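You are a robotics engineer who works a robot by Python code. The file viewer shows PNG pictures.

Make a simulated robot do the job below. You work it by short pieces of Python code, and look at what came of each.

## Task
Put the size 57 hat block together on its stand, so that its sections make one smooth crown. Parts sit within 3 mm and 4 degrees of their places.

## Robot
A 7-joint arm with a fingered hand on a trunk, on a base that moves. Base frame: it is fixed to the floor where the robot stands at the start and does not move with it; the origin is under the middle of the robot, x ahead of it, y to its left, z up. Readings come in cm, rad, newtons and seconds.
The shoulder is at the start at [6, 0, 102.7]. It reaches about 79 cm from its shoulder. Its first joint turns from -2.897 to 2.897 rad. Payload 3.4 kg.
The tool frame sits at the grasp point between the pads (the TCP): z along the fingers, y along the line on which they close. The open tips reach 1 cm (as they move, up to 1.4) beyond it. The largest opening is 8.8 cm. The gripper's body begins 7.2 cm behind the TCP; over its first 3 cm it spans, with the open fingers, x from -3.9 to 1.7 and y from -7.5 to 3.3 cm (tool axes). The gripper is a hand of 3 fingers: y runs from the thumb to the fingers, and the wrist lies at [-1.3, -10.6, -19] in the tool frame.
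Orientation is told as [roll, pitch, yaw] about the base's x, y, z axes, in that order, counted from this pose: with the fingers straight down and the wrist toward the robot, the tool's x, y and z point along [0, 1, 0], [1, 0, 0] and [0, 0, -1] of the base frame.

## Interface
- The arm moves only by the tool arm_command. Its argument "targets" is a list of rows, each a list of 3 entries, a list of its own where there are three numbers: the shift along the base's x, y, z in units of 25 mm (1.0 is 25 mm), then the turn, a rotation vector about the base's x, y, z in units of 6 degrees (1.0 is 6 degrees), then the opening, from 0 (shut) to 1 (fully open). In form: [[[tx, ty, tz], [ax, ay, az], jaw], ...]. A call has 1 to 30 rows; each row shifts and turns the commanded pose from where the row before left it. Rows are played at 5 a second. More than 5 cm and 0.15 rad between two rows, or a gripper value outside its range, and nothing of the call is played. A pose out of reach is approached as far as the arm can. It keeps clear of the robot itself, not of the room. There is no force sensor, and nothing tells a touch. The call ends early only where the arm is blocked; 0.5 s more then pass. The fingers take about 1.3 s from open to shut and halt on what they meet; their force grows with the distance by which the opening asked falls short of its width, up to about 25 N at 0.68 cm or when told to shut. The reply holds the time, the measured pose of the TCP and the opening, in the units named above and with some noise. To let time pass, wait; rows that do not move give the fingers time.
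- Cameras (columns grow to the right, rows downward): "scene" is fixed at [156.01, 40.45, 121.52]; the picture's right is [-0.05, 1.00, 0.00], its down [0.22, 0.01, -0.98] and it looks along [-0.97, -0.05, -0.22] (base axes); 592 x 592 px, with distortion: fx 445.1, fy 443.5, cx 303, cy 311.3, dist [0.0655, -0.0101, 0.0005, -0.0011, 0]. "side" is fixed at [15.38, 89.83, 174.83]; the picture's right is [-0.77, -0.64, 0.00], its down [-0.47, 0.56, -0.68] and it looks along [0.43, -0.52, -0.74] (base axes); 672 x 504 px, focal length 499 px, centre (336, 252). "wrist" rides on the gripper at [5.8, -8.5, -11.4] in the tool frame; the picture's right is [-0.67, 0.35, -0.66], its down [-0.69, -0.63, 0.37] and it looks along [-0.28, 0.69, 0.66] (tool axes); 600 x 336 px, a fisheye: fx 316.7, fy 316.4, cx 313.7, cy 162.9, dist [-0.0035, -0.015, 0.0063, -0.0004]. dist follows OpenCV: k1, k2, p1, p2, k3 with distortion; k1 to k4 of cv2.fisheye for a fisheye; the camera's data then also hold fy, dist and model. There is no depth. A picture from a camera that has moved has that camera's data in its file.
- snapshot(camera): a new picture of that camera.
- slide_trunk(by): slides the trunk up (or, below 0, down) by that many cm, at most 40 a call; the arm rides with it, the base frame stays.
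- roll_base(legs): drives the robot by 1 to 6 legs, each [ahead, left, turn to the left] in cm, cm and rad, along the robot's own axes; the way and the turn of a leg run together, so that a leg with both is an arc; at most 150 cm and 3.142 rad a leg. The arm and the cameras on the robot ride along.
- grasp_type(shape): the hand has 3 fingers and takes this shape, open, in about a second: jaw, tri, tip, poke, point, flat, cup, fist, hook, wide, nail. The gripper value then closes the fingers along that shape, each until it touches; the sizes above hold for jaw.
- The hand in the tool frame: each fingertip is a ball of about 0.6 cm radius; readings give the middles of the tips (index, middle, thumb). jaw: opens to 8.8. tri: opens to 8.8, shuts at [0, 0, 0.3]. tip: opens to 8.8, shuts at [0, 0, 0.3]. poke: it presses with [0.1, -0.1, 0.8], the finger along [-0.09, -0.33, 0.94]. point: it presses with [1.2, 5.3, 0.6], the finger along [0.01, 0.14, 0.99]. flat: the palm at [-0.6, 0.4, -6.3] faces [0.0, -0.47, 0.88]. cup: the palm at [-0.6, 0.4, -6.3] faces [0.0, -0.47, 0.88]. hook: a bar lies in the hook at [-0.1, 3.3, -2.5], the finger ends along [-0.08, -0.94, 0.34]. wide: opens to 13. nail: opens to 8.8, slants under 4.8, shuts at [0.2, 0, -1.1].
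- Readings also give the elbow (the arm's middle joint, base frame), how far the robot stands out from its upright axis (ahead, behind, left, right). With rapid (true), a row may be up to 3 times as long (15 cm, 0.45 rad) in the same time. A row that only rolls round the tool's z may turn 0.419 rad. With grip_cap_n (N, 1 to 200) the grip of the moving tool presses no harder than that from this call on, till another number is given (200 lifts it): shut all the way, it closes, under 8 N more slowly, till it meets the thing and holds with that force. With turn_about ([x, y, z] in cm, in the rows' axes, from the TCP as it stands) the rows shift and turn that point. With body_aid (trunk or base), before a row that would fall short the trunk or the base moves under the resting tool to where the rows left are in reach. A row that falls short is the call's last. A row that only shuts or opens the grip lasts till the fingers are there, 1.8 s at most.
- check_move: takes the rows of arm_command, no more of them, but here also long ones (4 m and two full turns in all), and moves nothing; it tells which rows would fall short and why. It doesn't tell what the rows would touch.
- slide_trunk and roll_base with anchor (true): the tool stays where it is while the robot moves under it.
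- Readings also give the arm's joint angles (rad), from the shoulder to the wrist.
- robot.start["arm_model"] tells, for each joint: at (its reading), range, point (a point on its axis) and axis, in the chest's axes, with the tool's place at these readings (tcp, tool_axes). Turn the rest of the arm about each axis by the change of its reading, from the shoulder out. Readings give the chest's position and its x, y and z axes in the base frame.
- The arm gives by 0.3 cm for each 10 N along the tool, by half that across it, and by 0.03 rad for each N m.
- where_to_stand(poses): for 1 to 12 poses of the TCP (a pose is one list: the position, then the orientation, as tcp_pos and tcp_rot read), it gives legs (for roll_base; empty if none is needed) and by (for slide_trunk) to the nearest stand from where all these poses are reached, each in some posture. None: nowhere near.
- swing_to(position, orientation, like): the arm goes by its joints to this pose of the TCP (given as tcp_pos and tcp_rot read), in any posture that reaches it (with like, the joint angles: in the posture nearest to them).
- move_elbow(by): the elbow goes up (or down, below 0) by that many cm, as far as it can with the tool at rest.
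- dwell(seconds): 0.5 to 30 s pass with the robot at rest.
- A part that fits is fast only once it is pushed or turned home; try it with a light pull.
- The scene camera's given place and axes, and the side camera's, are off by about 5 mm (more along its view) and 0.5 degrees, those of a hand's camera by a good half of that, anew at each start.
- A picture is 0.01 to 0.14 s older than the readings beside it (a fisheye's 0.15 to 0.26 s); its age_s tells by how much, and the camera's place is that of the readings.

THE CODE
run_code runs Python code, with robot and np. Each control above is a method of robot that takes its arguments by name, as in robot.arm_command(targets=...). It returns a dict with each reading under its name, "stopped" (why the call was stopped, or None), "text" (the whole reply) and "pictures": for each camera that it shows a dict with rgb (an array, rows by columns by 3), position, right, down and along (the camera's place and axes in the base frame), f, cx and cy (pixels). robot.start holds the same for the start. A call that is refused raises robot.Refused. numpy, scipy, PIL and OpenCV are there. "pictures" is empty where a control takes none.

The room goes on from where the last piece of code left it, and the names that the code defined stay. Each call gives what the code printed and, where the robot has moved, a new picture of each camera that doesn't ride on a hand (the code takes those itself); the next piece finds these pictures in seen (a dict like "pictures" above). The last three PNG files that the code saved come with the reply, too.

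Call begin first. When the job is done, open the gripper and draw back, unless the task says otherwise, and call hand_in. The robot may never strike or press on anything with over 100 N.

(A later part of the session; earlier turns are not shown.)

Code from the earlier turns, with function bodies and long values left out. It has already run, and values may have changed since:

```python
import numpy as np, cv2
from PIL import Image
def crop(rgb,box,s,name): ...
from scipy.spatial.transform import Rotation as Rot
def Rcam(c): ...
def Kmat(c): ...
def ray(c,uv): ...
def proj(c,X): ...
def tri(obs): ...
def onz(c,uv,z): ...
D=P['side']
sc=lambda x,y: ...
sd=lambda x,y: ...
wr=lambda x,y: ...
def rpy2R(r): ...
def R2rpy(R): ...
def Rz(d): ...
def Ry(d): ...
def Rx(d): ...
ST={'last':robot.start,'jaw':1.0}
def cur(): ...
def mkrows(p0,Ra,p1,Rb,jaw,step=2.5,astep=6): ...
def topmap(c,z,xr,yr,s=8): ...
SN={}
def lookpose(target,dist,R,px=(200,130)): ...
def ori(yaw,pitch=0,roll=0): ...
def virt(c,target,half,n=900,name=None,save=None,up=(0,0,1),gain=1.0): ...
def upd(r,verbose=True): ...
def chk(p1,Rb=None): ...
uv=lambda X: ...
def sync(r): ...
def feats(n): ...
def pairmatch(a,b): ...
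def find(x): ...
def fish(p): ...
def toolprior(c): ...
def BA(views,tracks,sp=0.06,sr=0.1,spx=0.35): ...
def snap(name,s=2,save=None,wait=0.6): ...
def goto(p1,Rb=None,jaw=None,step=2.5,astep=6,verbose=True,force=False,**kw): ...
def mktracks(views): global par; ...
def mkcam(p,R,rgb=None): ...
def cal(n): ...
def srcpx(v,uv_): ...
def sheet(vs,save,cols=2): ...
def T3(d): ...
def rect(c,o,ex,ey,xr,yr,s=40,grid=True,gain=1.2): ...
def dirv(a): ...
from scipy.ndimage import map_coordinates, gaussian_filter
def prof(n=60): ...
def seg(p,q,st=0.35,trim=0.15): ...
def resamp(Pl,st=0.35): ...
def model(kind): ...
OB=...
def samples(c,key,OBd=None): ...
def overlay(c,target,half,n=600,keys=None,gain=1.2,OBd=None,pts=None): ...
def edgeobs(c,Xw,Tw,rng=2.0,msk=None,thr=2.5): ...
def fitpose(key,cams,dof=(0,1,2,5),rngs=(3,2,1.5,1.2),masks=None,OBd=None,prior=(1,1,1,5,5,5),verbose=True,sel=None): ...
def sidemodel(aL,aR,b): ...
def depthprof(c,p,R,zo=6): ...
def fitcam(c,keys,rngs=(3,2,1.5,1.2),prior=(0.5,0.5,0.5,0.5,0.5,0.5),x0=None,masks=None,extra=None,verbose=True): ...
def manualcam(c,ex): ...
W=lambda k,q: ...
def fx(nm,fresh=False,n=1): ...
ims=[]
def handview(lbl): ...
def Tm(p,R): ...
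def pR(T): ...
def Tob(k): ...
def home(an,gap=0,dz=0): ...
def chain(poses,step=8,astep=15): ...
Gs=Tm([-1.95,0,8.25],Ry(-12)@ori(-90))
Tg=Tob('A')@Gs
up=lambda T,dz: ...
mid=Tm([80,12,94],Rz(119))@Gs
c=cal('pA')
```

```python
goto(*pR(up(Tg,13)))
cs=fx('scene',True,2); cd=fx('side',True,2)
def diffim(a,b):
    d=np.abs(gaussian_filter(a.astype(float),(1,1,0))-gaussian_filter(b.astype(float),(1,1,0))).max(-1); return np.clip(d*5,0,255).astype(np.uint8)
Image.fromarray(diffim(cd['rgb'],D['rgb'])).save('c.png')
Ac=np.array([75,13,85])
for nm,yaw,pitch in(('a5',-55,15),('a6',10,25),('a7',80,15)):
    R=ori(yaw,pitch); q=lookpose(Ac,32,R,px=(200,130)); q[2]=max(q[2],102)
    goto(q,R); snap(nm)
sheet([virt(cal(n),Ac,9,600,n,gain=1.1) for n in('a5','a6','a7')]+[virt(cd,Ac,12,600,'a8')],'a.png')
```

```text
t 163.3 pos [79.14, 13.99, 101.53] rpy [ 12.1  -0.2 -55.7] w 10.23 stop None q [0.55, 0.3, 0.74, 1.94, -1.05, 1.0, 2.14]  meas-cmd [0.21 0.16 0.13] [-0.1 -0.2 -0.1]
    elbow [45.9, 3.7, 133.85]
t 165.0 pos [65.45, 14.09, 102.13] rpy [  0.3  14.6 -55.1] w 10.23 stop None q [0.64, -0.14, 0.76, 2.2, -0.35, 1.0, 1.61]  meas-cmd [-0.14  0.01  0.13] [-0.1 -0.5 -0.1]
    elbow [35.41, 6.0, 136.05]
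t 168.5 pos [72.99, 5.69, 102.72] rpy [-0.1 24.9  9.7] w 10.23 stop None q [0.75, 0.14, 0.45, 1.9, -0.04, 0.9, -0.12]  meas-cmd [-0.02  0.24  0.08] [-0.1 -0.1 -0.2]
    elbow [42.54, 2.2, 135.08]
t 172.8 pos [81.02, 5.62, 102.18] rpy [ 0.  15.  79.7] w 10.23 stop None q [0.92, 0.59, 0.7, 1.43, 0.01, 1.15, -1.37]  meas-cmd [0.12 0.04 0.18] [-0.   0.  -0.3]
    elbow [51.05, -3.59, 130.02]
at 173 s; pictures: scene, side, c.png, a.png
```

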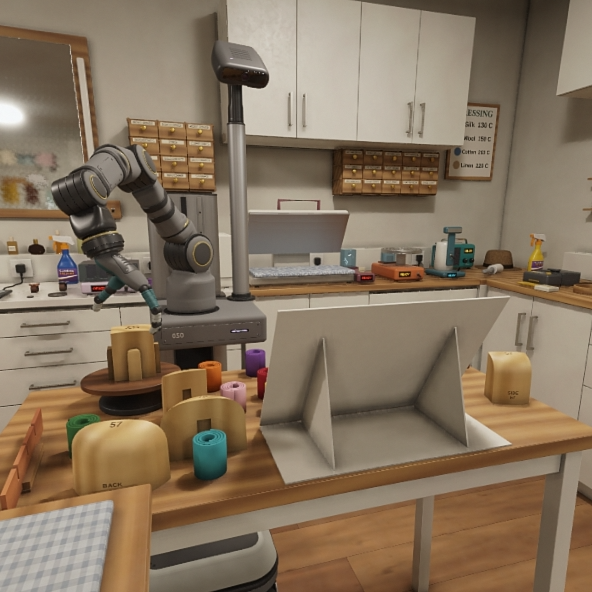

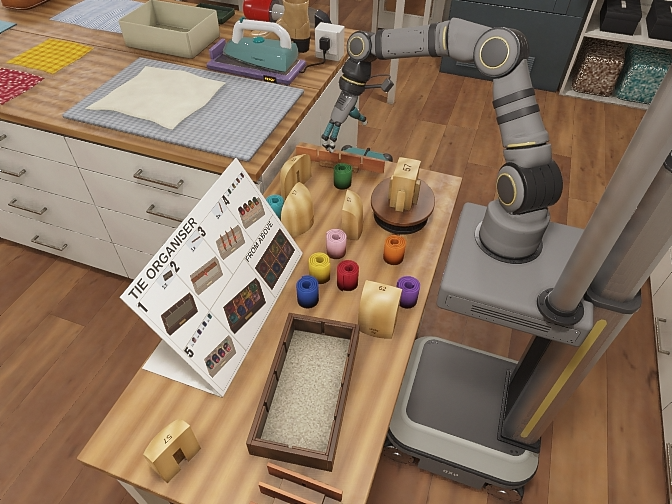

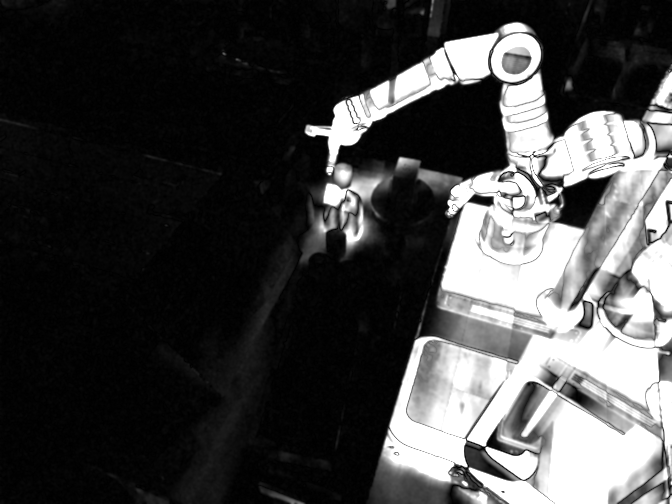

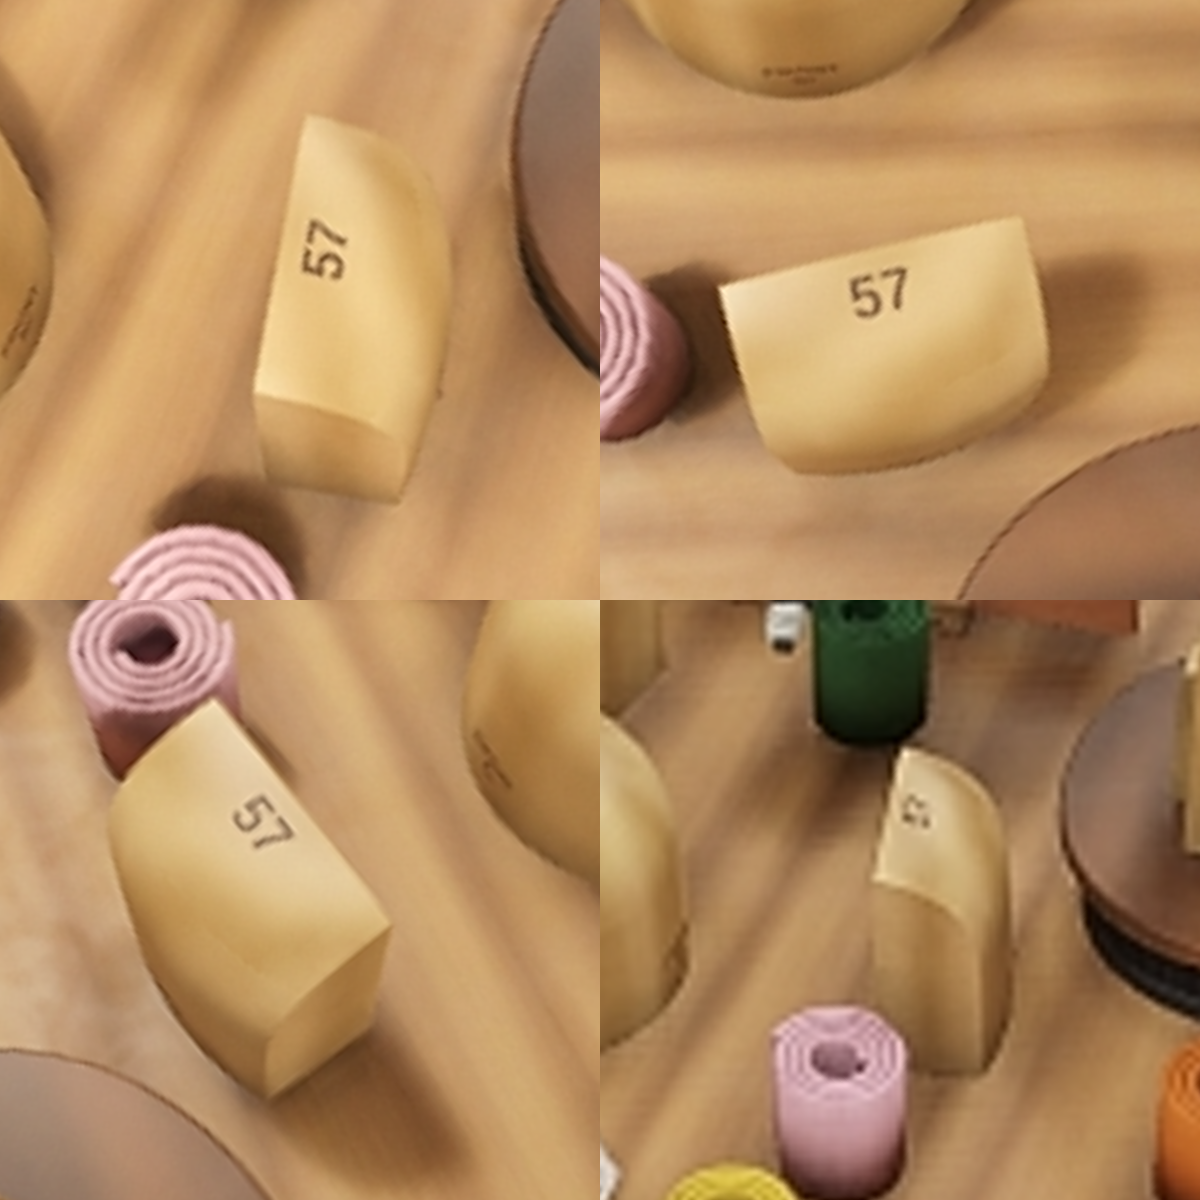

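```python
tL=T3({'a5':(254,394),'a6':(119,286),'a7':(217,98)}); tR=T3({'a5':(307,114),'a6':(421,216),'a7':(392,326)}); print(tL,tR)
d=tL[0]-tR[0]; o=(tL[0]+tR[0])/2; o[2]=80.15
OB['A']=['side',o,Rz(np.degrees(np.arctan2(d[1],d[0]))-90)]
fitpose('A',[cal(n) for n in('a5','a6','a7')])
Tg=Tob('A')@Gs
mid=Tm([80,10,94],Rz(114))@Gs
print(chain([pR(up(Tg,14)),pR(Tg),pR(up(Tg,14)),pR(mid),pR(home(0,3,7.5)@Gs),pR(home(0,0,7.5)@Gs),pR(home(0)@Gs)],step=10,astep=20))
goto(*pR(up(Tg,14)))
goto(*pR(up(Tg,3.5)))
def look3(nm,key,off=(-2,0,7),half=9,save='b.png',keys=None):
    snap(nm,2,'a.png'); cs=[cal(nm),fx('scene',True,2),fx('side',True,2)]; ST['cams']=cs
    show3(key,off,half,save,keys); return cs
def show3(key,off=(-2,0,7),half=9,save='b.png',keys=None):
    sheet([overlay(c,W(key,off),half,600,keys or [key,'C']) for c in ST['cams']],save,3)
look3('pA2','A');
```

```text
(array([73.09, 17.17, 89.95]), [[-0.5, -0.3], [0.4, 0.7], [-0.1, -0.4]]) (array([77.06, 10.25, 89.89]), [[-0.5, 0.1], [0.6, 0.9], [0.3, -0.5]])
A [75.04 13.72 80.05] rpy [ 0.    0.   30.26] n [164, 118, 177] med px 0.17 sd [0.   0.01 0.02 0.09]
([8, 10, 12, 17, 22, 23, 24], 'every row is in reach')
t 178.6 pos [73.59, 12.75, 102.27] rpy [ 12.   -0.3 -60.2] w 10.23 stop None q [0.58, 0.07, 0.77, 2.13, -0.9, 0.98, 2.18]  meas-cmd [ 0.23  0.01 -0.03] [-0.3 -0.2 -0.4]
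    elbow [40.58, 4.97, 135.51]
t 180.9 pos [73.64, 12.93, 91.85] rpy [ 12.2  -0.1 -59.9] w 10.23 stop None q [0.5, 0.41, 0.72, 2.2, -1.31, 0.95, 2.62]  meas-cmd [0.28 0.19 0.05] [ 0.  -0.2 -0.2]
    elbow [48.91, 3.54, 132.53]
at 181 s; pictures: scene, side, a.png, b.png
```

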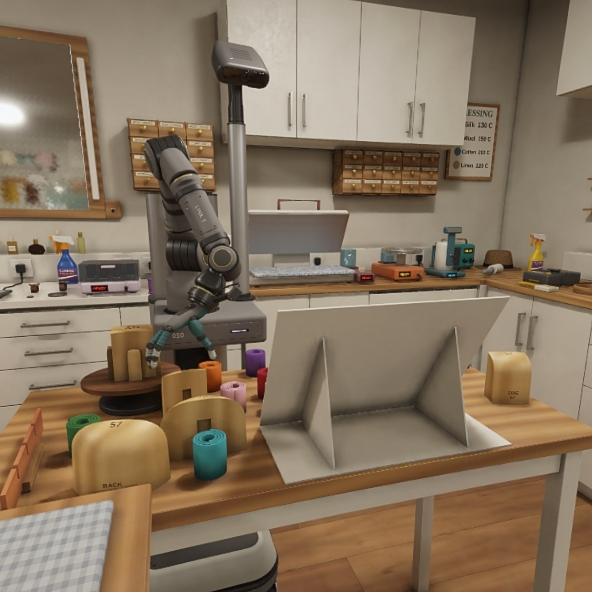

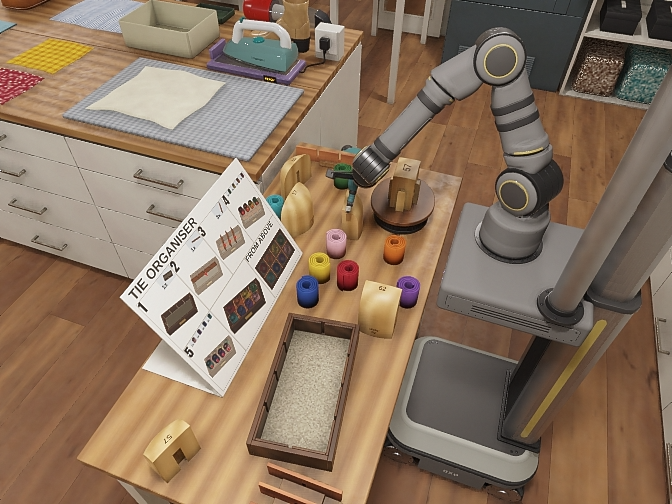

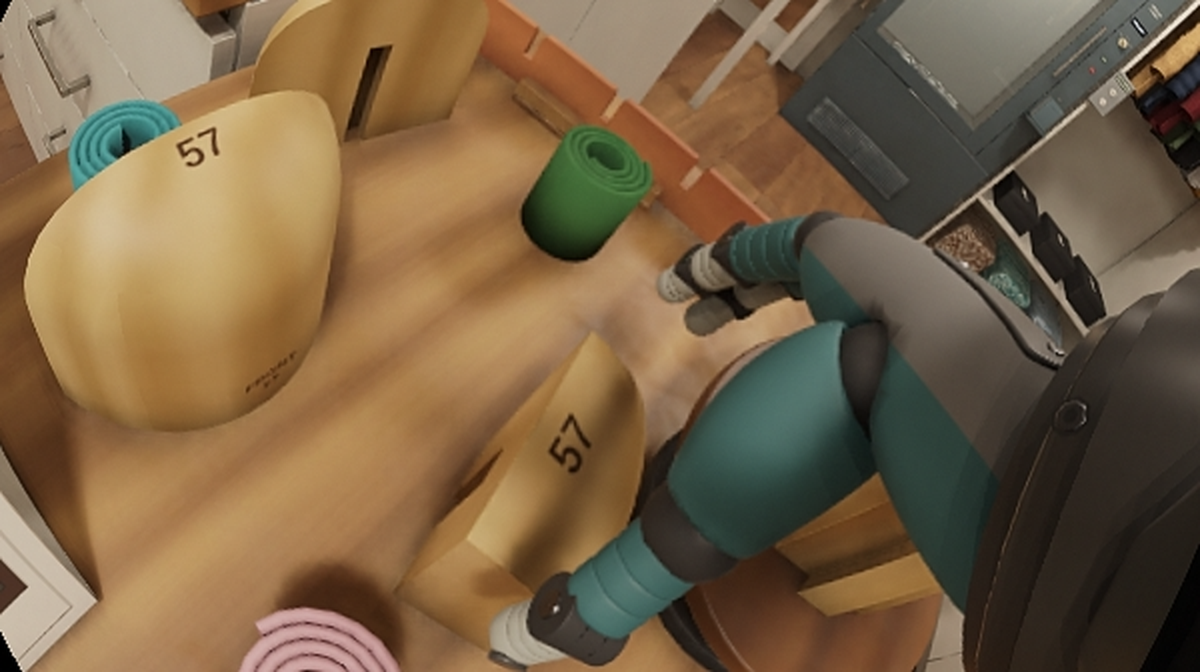

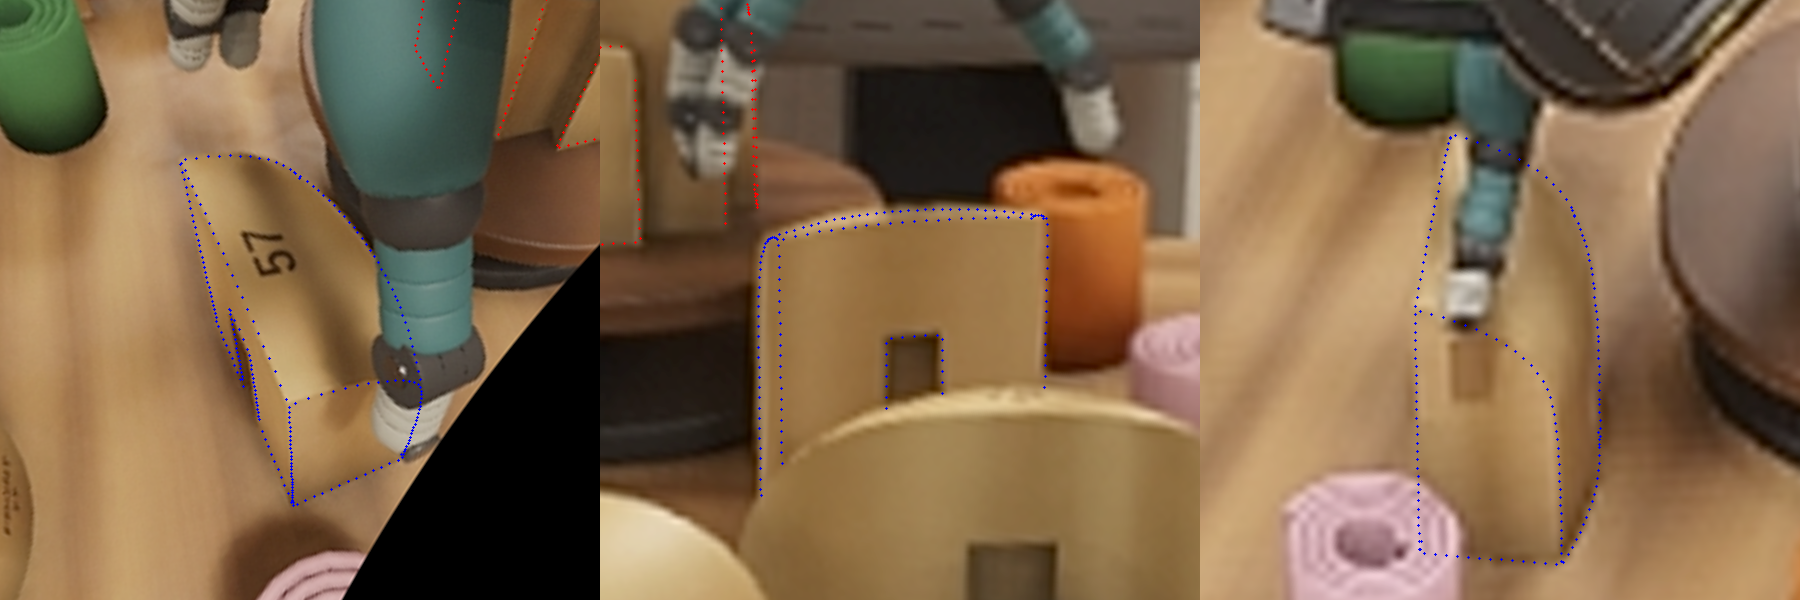

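```python
def resync(nm): ST['cmd']=cal(nm)['tool']
def grip(jaw,cap=None,n=1):
    kw={} if cap is None else {'grip_cap_n':cap}
    ST['jaw']=jaw; r=upd(robot.arm_command(targets=[[[0,0,0],[0,0,0],jaw]]*n,**kw)); print('   tips',r['fingertips'])
    extra=[l for l in r['text'].split('\n') if l.split(':')[0] not in r]
    if extra: print('    >>',extra)
    return r
resync('pA2')
goto(*pR(Tg),step=1)
grip(0,15,2)
look3('gA','A');
```

```text
t 182.7 pos [73.28, 12.68, 88.27] rpy [ 12.1  -0.1 -59.9] w 10.23 stop None q [0.48, 0.53, 0.68, 2.22, -1.46, 0.96, 2.76]  meas-cmd [-0.08 -0.06 -0.03] [-0.  -0.2 -0.2]
    elbow [51.42, 3.66, 131.05]
t 184.3 pos [73.27, 12.6, 88.38] rpy [ 12.2  -0.1 -59.9] w 7.84 stop None q [0.48, 0.53, 0.68, 2.22, -1.46, 0.96, 2.76]  meas-cmd [-0.09 -0.14  0.08] [ 0.  -0.2 -0.2]
   tips [[0.48, 4.74, 0.3], [-0.91, 4.34, 0.36], [-0.03, -4.73, 0.22]]
at 185 s; pictures: scene, side, a.png, b.png
```

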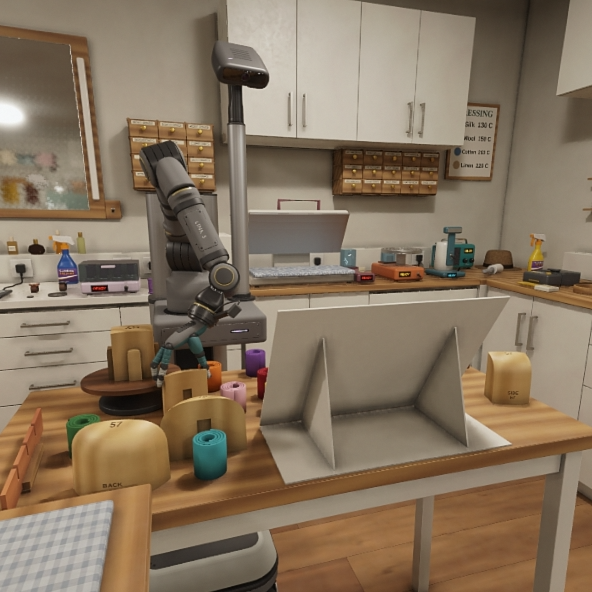

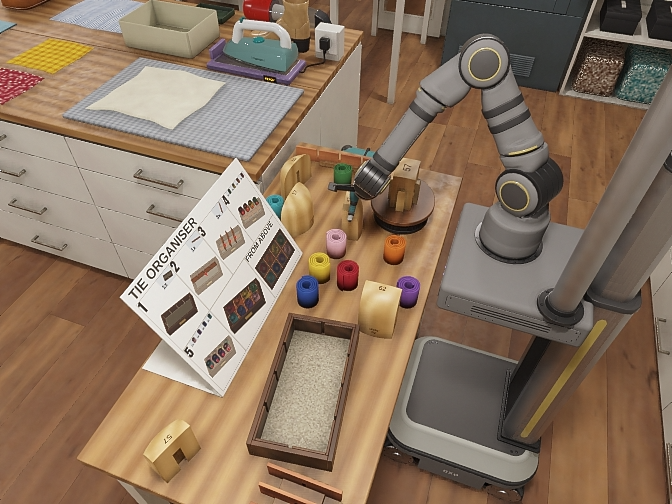

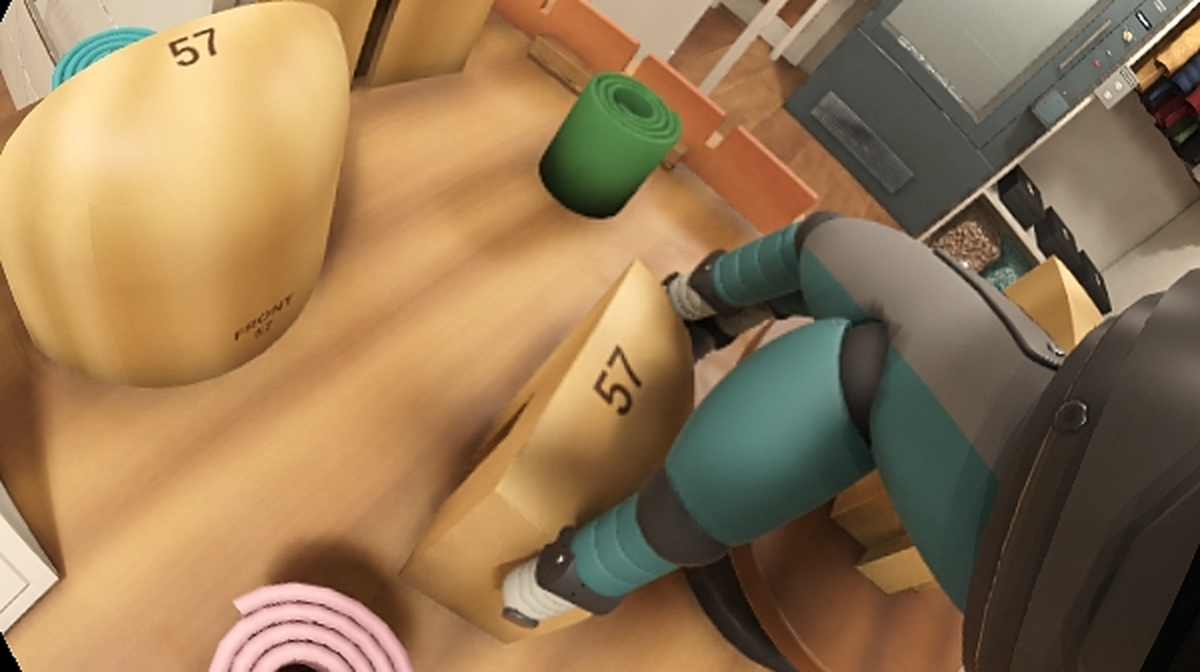

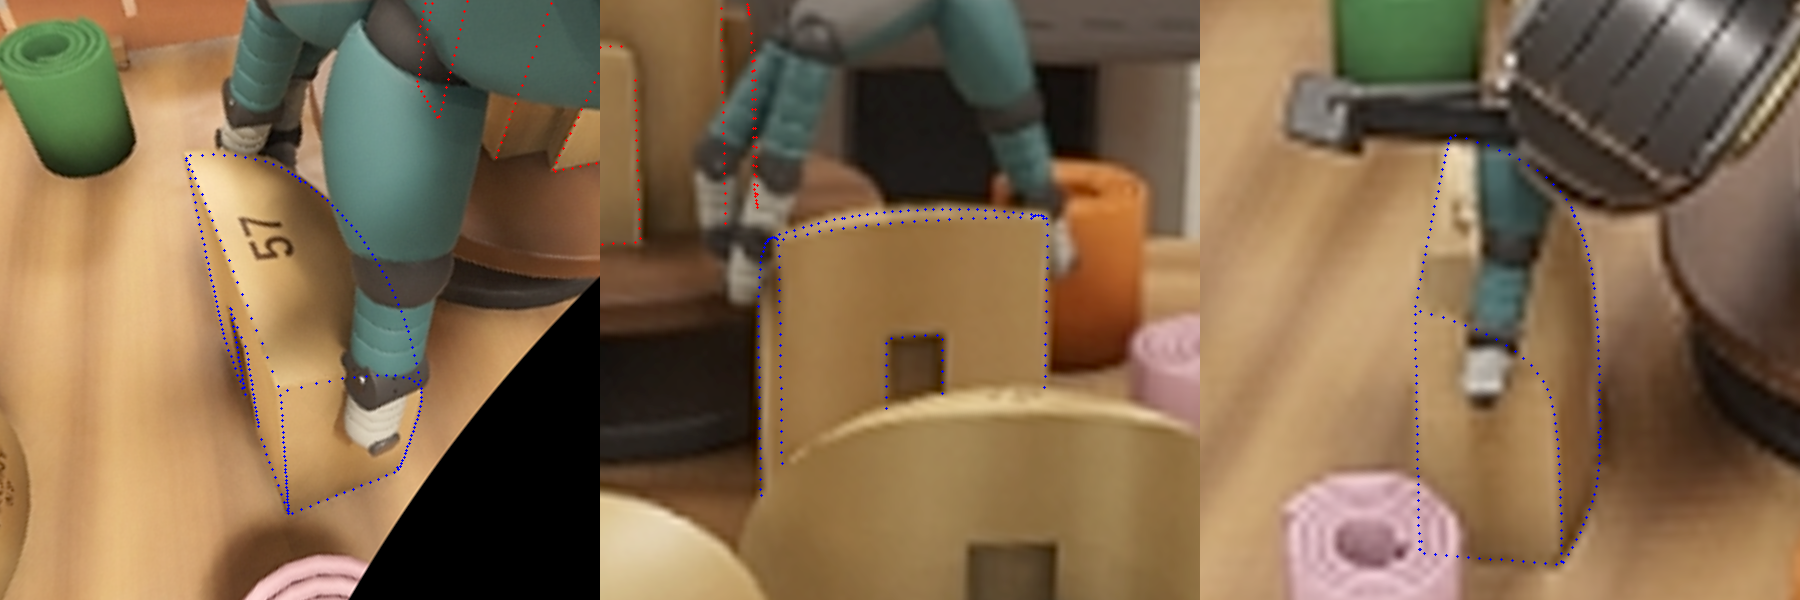

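```python
hm2=np.full((672,1200),255,np.uint8)
cv2.fillPoly(hm2,[np.array([(672,262),(720,235),(820,195),(900,215),(1000,265),(1100,300),(1200,255),(1200,672),(945,672),(945,600),(860,500),(740,570),(620,630),(510,640),(490,615),(490,565),(620,490),(660,440),(700,385),(700,325)])],0)
HM=cv2.resize(hm2,(600,336),interpolation=cv2.INTER_NEAREST)>0
def inhand(key,nm,mask_=None,rngs=(4,3,2,1.5),extra=()):
    # fit the held piece in the wrist picture; Gh = piece in the tool frame
    c=cal(nm); Tt=Tm(*c['tool']); OB[key][1],OB[key][2]=pR(Tt@ST['Gh'])
    fitpose(key,[c]+list(extra),dof=range(6),masks=[HM if mask_ is None else mask_]+[None]*len(extra),rngs=rngs)
    G=np.linalg.inv(Tt)@Tob(key); dG=np.linalg.inv(ST['Gh'])@G; ST['Gh']=G
    print('   change in hand (piece frame): bottom',dG[:3,3].round(2),'grip pt',((dG@[-2,0,8,1])[:3]-[-2,0,8]).round(2),'rot',np.degrees(Rot.from_matrix(dG[:3,:3]).as_rotvec()).round(1))
ST['Gh']=np.linalg.inv(Tm(*cal('gA')['tool']))@Tob('A')
inhand('A','gA')
grip(0,22,2)
goto(ST['cmd'][0]+[0,0,1.0],step=0.5)
snap('lA'); inhand('A','lA')
snap('lA2',wait=3); inhand('A','lA2'); print(ST['last']['gripper_width'],ST['last']['fingertips'])
look3('lA3','A');
```

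```text
A [75.09 13.8  80.31] rpy [ 0.08 -0.08 29.91] n [172] med px 0.11 sd [0.01 0.01 0.02 0.11 0.07 0.06]
   change in hand (piece frame): bottom [0.09 0.04 0.26] grip pt [0.07 0.04 0.25] rot [ 0.1 -0.1 -0.4]
t 185.6 pos [73.24, 12.71, 88.31] rpy [ 11.9  -0.1 -59.8] w 7.71 stop None q [0.48, 0.53, 0.68, 2.21, -1.45, 0.96, 2.75]  meas-cmd [-0.12 -0.03  0.01] [-0.1  0.  -0.1]
   tips [[0.49, 4.61, 0.3], [-0.91, 4.34, 0.36], [-0.03, -4.45, 0.28]]
t 186.5 pos [73.28, 12.64, 89.25] rpy [ 11.9   0.  -59.9] w 7.71 stop None q [0.49, 0.5, 0.7, 2.21, -1.41, 0.95, 2.71]  meas-cmd [-0.08 -0.1  -0.05] [-0.1  0.1 -0.1]
    elbow [50.74, 3.5, 131.51]
A [74.47 13.86 80.69] rpy [ 2.91  4.1  29.7 ] n [142] med px 0.36 sd [0.01 0.03 0.03 0.15 0.11 0.08]
   change in hand (piece frame): bottom [-0.5   0.23 -0.37] grip pt [ 0.03 -0.12 -0.26] rot [ 2.6  3.8 -0.5]
A [74.2  13.8  80.48] rpy [ 3.64  5.73 28.9 ] n [169] med px 0.37 sd [0.01 0.01 0.02 0.17 0.1  0.08]
   change in hand (piece frame): bottom [-0.25  0.06 -0.24] grip pt [-0.03 -0.02 -0.19] rot [ 0.8  1.6 -0.9]
7.95 [[0.49, 4.61, 0.3], [-1.0, 4.24, 0.38], [-0.03, -4.48, 0.31]]
at 191 s; pictures: scene, side, a.png, b.png
```

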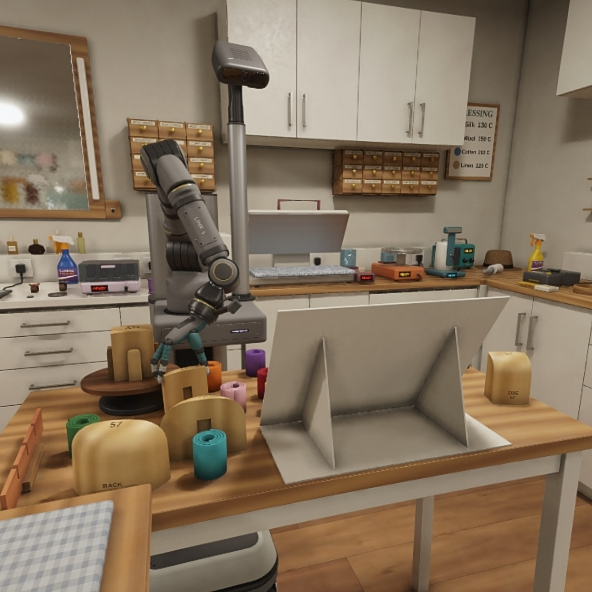

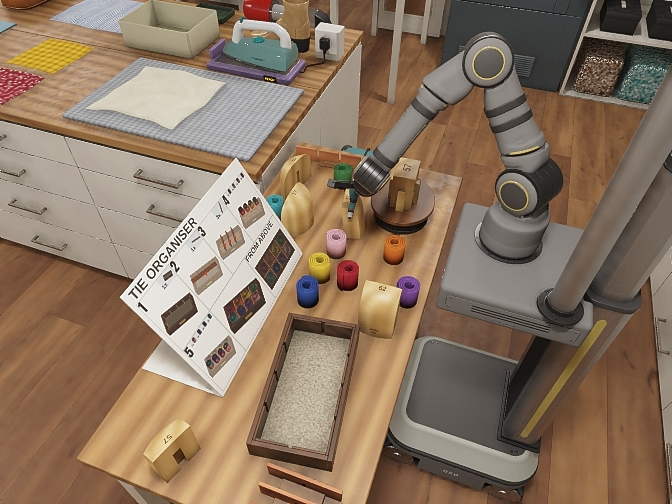

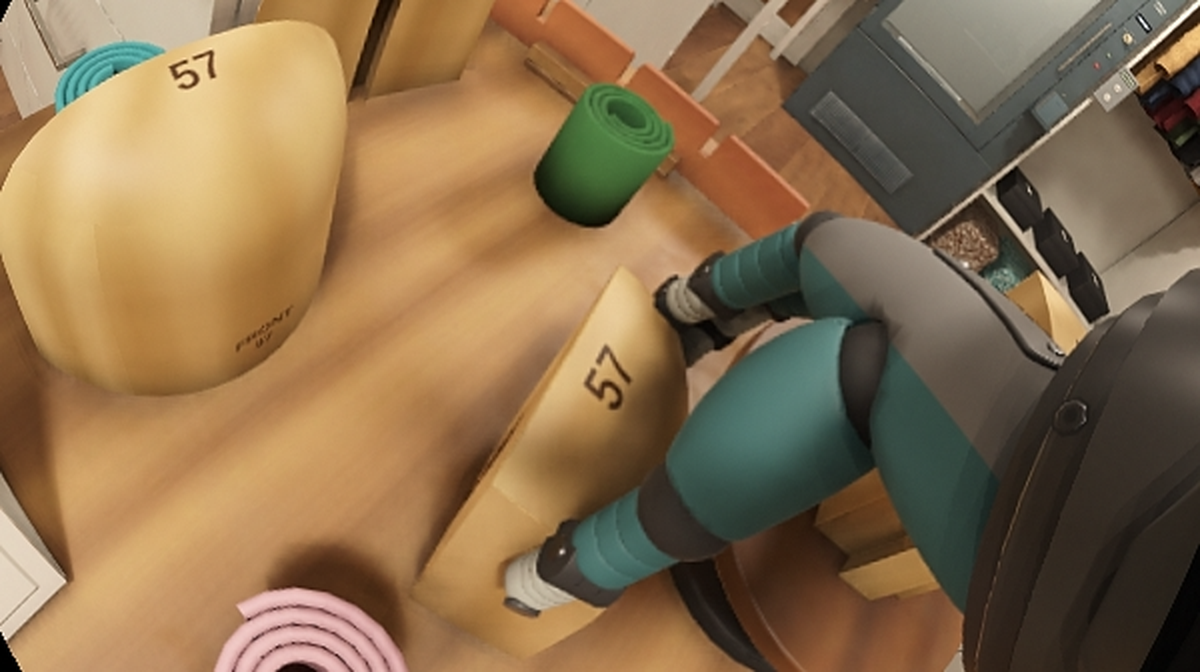

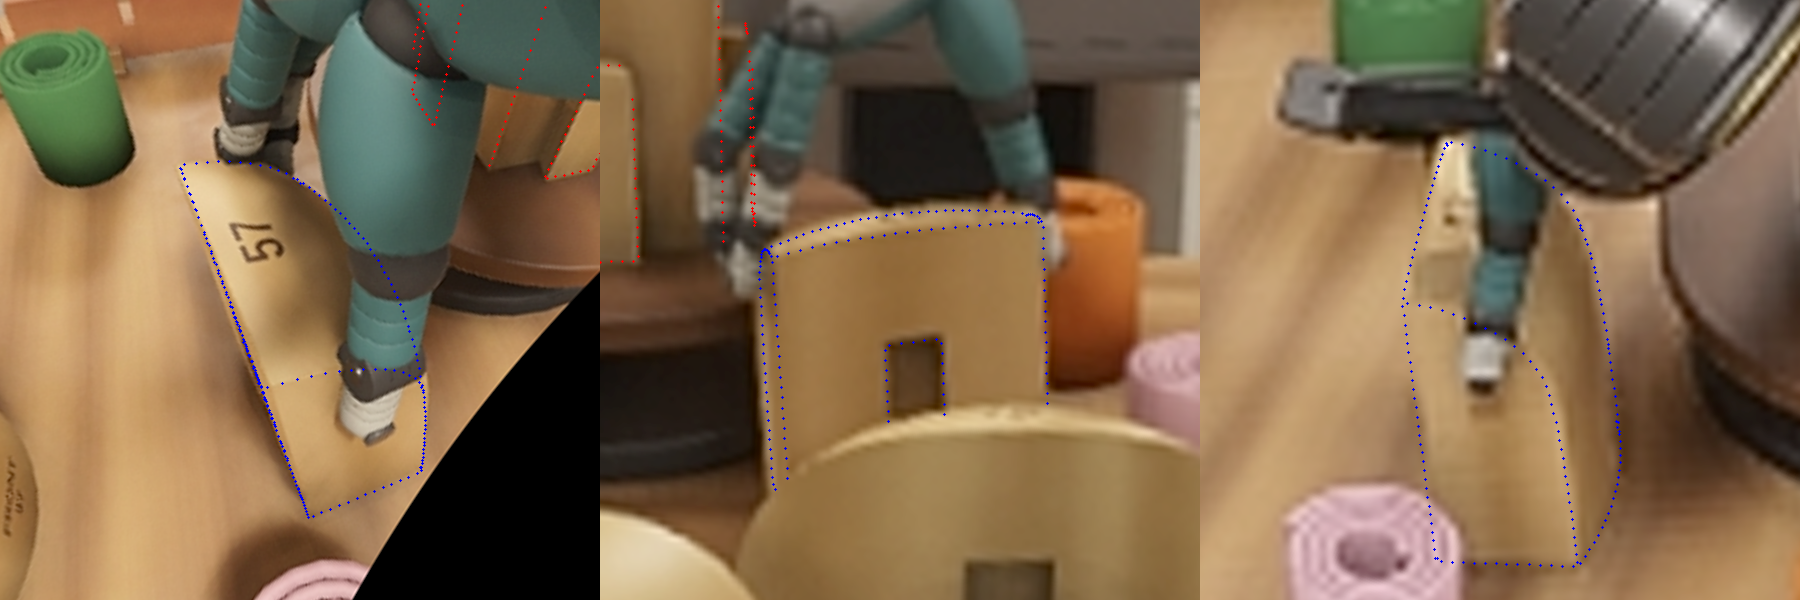

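```python
for i in range(2): inhand('A','lA3',extra=ST['cams'][1:])
G3=ST['Gh'].copy()
for nm in('lA','lA2','lA3'):
    ST['Gh']=G3.copy(); inhand('A',nm,rngs=(3,2,2,1.5))
ims=[cv2.resize(SN[n]['rgb'][110:336,180:380],None,fx=2.2,fy=2.2,interpolation=cv2.INTER_CUBIC) for n in('gA','lA','lA2','lA3')]
ims+=[np.dstack([cv2.resize(diffim(SN[a]['rgb'],SN[b]['rgb'])[110:336,180:380],None,fx=2.2,fy=2.2)]*3) for a,b in(('lA','lA2'),('lA2','lA3'))]
sheet(ims,'a.png',3)
```

```text
A [74.23 13.76 80.57] rpy [ 3.29  5.83 29.21] n [178, 158, 164] med px 0.31 sd [0.01 0.01 0.01 0.14 0.09 0.07]
   change in hand (piece frame): bottom [-0.01 -0.04  0.1 ] grip pt [ 0.01 -0.    0.1 ] rot [-0.4  0.1  0.3]
A [74.23 13.76 80.57] rpy [ 3.29  5.83 29.21] n [178, 158, 164] med px 0.31 sd [0.01 0.01 0.01 0.14 0.09 0.07]
   change in hand (piece frame): bottom [ 0.  0. -0.] grip pt [ 0.  0. -0.] rot [ 0. -0.  0.]
A [74.2  13.68 80.52] rpy [ 3.23  5.95 29.04] n [178] med px 0.40 sd [0.01 0.02 0.02 0.14 0.09 0.08]
   change in hand (piece frame): bottom [-0.05 -0.04 -0.05] grip pt [-0.04 -0.03 -0.05] rot [-0.   0.1 -0.2]
A [74.2  13.8  80.48] rpy [ 3.64  5.73 28.9 ] n [169] med px 0.38 sd [0.01 0.01 0.02 0.17 0.1  0.08]
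   change in hand (piece frame): bottom [ 0.01  0.04 -0.1 ] grip pt [-0.01  0.   -0.1 ] rot [ 0.4 -0.1 -0.3]
A [74.2  13.79 80.48] rpy [ 3.63  5.76 28.94] n [174] med px 0.39 sd [0.01 0.01 0.02 0.16 0.1  0.08]
   change in hand (piece frame): bottom [ 0.    0.04 -0.1 ] grip pt [-0.01 -0.   -0.1 ] rot [ 0.4 -0.1 -0.3]
at 191 s; pictures: a.png
```

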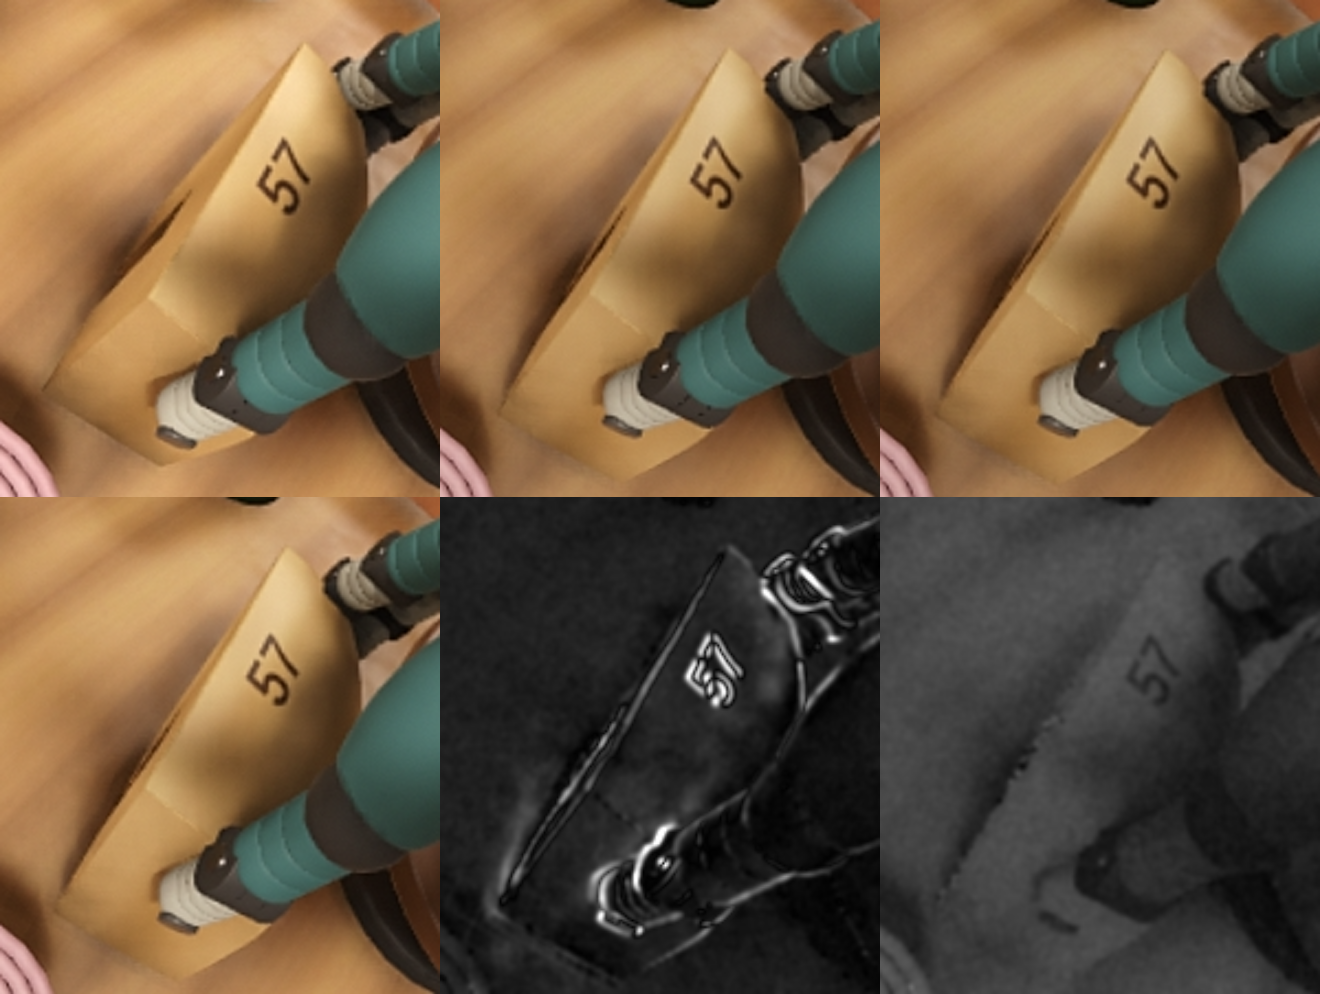

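```python
def multifit(key,nm,extra=(),mask_=None,starts=((0,0),(1.5,0),(-1.5,0),(0,1.5),(0,-1.5)),piv=(-2,0,8),rngs=(2.5,2,1.5,1.2)):
    c=cal(nm); Tt=Tm(*c['tool']); best=[]
    for ry,rx in starts:
        Q=Ry(ry)@Rx(rx); T0=Tt@ST['Gh']@Tm(np.array(piv)-Q@np.array(piv),Q)
        OBt={k:list(v) for k,v in OB.items()}; OBt[key][1],OBt[key][2]=pR(T0)
        e=fitpose(key,[c]+list(extra),dof=range(6),masks=[HM if mask_ is None else mask_]+[None]*len(extra),rngs=rngs,OBd=OBt,verbose=False)
        best.append((e,OBt[key])); 
    best.sort(key=lambda b:b[0])
    print('   costs',[round(b[0],2) for b in best])
    OB[key]=best[0][1]; G=np.linalg.inv(Tt)@Tob(key); dG=np.linalg.inv(ST['Gh'])@G; ST['Gh']=G
    print(key,OB[key][1].round(2),Rot.from_matrix(OB[key][2]).as_euler('xyz',degrees=True).round(1),'| change: bottom',dG[:3,3].round(2),'grip pt',((dG@np.r_[piv,1])[:3]-piv).round(2),'rot',np.degrees(Rot.from_matrix(dG[:3,:3]).as_rotvec()).round(1))
multifit('A','lA3',ST['cams'][1:])
p0=ST['cmd'][0].copy()
for i in range(2):
    goto(p0+[0,0,2],step=2,verbose=False); goto(p0+[0,0,0.5],step=1.5,verbose=False)
cs=look3('lA4','A'); multifit('A','lA4',cs[1:]); show3('A'); print(ST['last']['gripper_width'],ST['last']['fingertips'])
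print(np.array(ST['last']['fingertips'])@np.linalg.inv(ST['Gh'])[:3,:3].T+np.linalg.inv(ST['Gh'])[:3,3])
```

```text
costs [np.float64(0.83), np.float64(0.84), np.float64(0.84), np.float64(0.84), np.float64(0.85)]
A [74.23 13.76 80.58] [ 3.2  5.9 29.3] | change: bottom [-0.   -0.04  0.11] grip pt [0.02 0.01 0.12] rot [-0.4  0.2  0.4]
   costs [np.float64(0.82), np.float64(0.9), np.float64(0.92), np.float64(0.92), np.float64(0.92)]
A [74.28 13.82 81.18] [ 3.6  5.8 30.4] | change: bottom [ 0.04  0.09 -0.02] grip pt [ 0.03  0.03 -0.03] rot [ 0.2 -0.   1. ]
8.03 [[0.49, 4.61, 0.3], [-0.89, 4.28, 0.51], [-0.11, -4.41, 0.33]]
[[-1.67855102 -4.59351534  8.58665232]
 [-2.92900704 -4.29748143  7.94937399]
 [-2.2071975   4.39846108  7.82101993]]
at 194 s; pictures: scene, side, a.png, b.png
```

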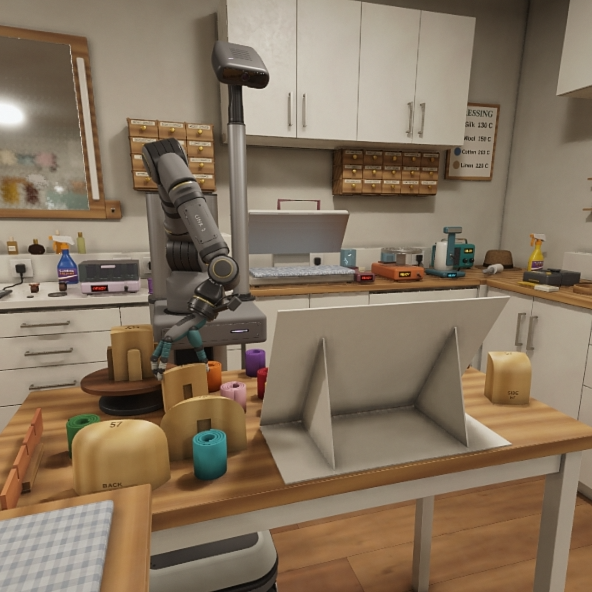

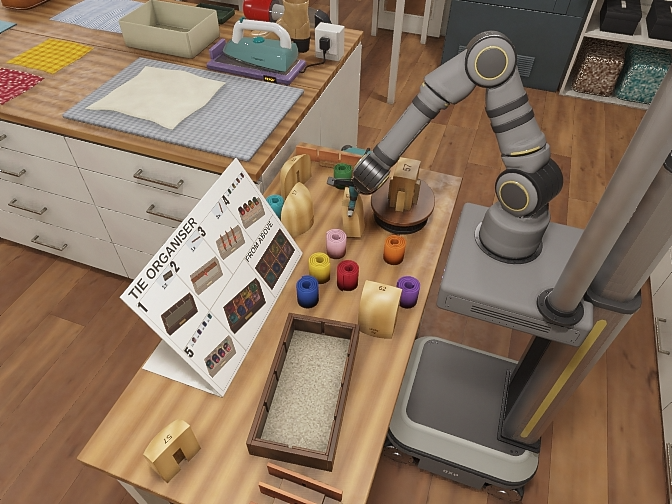

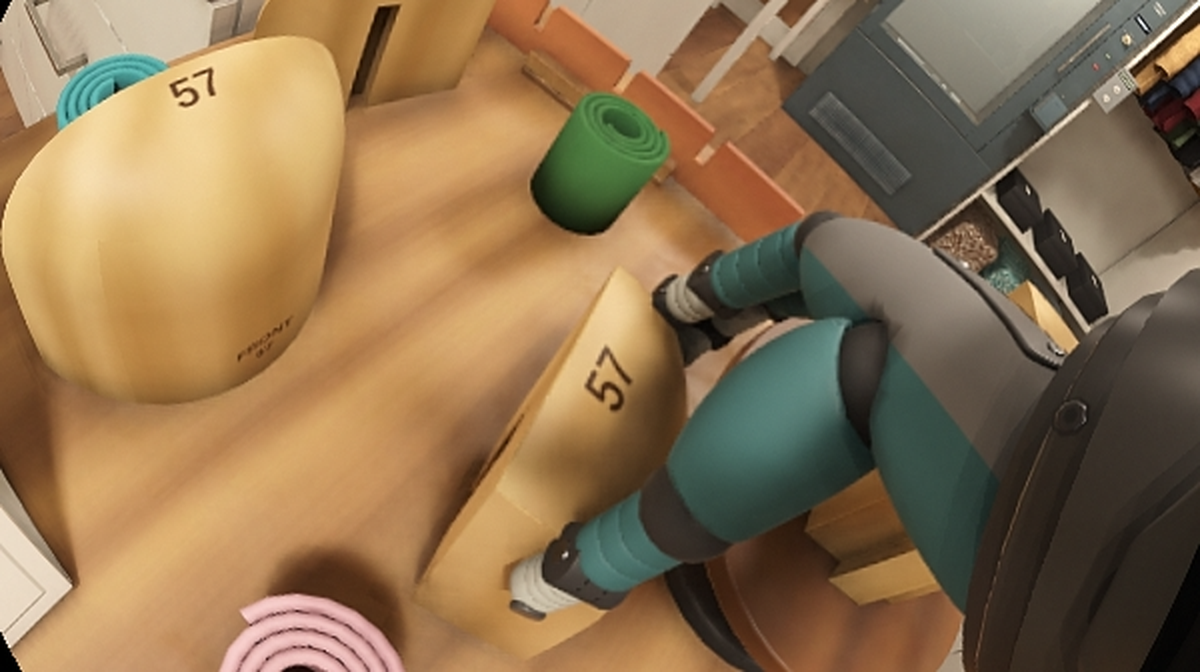

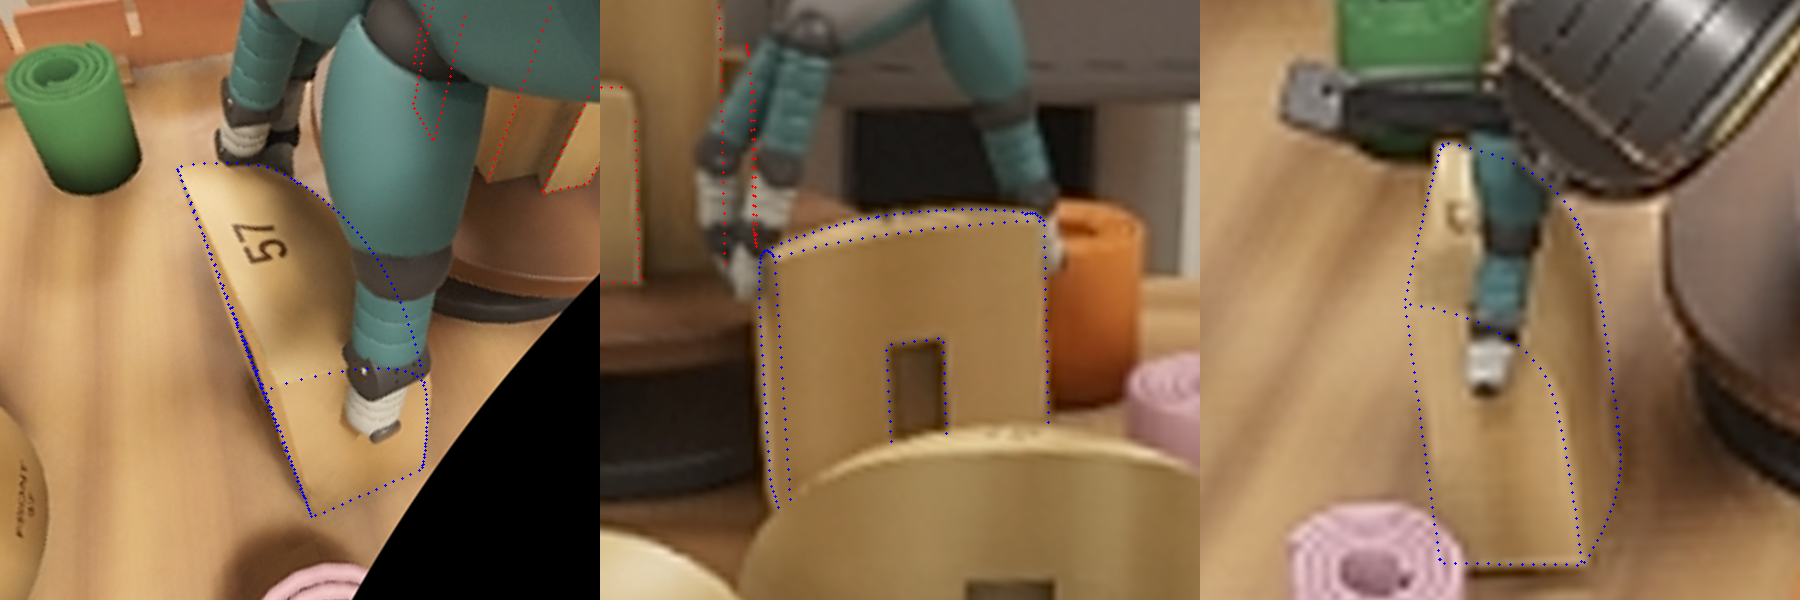

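```python
def toolfor(Tp): return pR(Tp@np.linalg.inv(ST['Gh']))
resync('lA4')
m1=Tm([76,13,94.5],Rz(30)); m2=Tm([79.5,10,94.5],Rz(117)); hov=home(0,2.5,7.6)
print(chain([toolfor(m1),toolfor(m2),toolfor(hov),toolfor(home(0,0,7.5)),toolfor(home(0))]))
goto(ST['cmd'][0]+[0,0,7],step=1.2)
goto(*toolfor(m1),step=1.2,astep=2)
snap('t1'); multifit('A','t1')
goto(*toolfor(m2),step=1.2,astep=4)
cs=look3('t2','A'); multifit('A','t2',cs[1:]); show3('A')
```

```text
([2, 8, 14, 15, 16], 'every row is in reach')
t 195.9 pos [73.38, 12.63, 96.94] rpy [ 11.9   0.1 -59.9] w 8.03 stop None q [0.61, 0.24, 0.81, 2.19, -1.11, 0.95, 2.4]  meas-cmd [ 0.01 -0.06  0.15] [ 0.1  0.  -0. ]
    elbow [44.32, 3.64, 134.52]
t 197.5 pos [74.06, 11.88, 102.93] rpy [ 17.7  -3.8 -60. ] w 8.03 stop None q [0.65, 0.0, 0.81, 2.21, -0.99, 0.89, 2.3]  meas-cmd [-0.01 -0.03 -0.01] [-0.2 -0.2  0.2]
    elbow [38.65, 5.22, 135.83]
   costs [np.float64(0.97), np.float64(1.04), np.float64(1.06), np.float64(1.07), np.float64(1.1)]
A [75.78 13.01 94.59] [ 0.8  0.5 31. ] | change: bottom [-0.09  0.18  0.05] grip pt [-0.01 -0.01  0.06] rot [1.1 0.5 0.9]
t 203.0 pos [80.38, 7.75, 103.03] rpy [18.2 -4.7 25.7] w 8.03 stop None q [0.24, 0.27, -0.34, 1.9, 1.1, 0.85, -1.27]  meas-cmd [-0.09 -0.26  0.16] [ 0.  -0.  -0.1]
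    elbow [45.79, 3.63, 134.11]
   costs [np.float64(0.56), np.float64(0.56), np.float64(0.56), np.float64(0.56), np.float64(0.56)]
A [79.48  9.41 94.38] [  0.3   1.9 118.2] | change: bottom [-0.37  0.05 -0.25] grip pt [-0.08 -0.04 -0.18] rot [0.3 2.1 1.4]
at 204 s; pictures: scene, side, a.png, b.png
```

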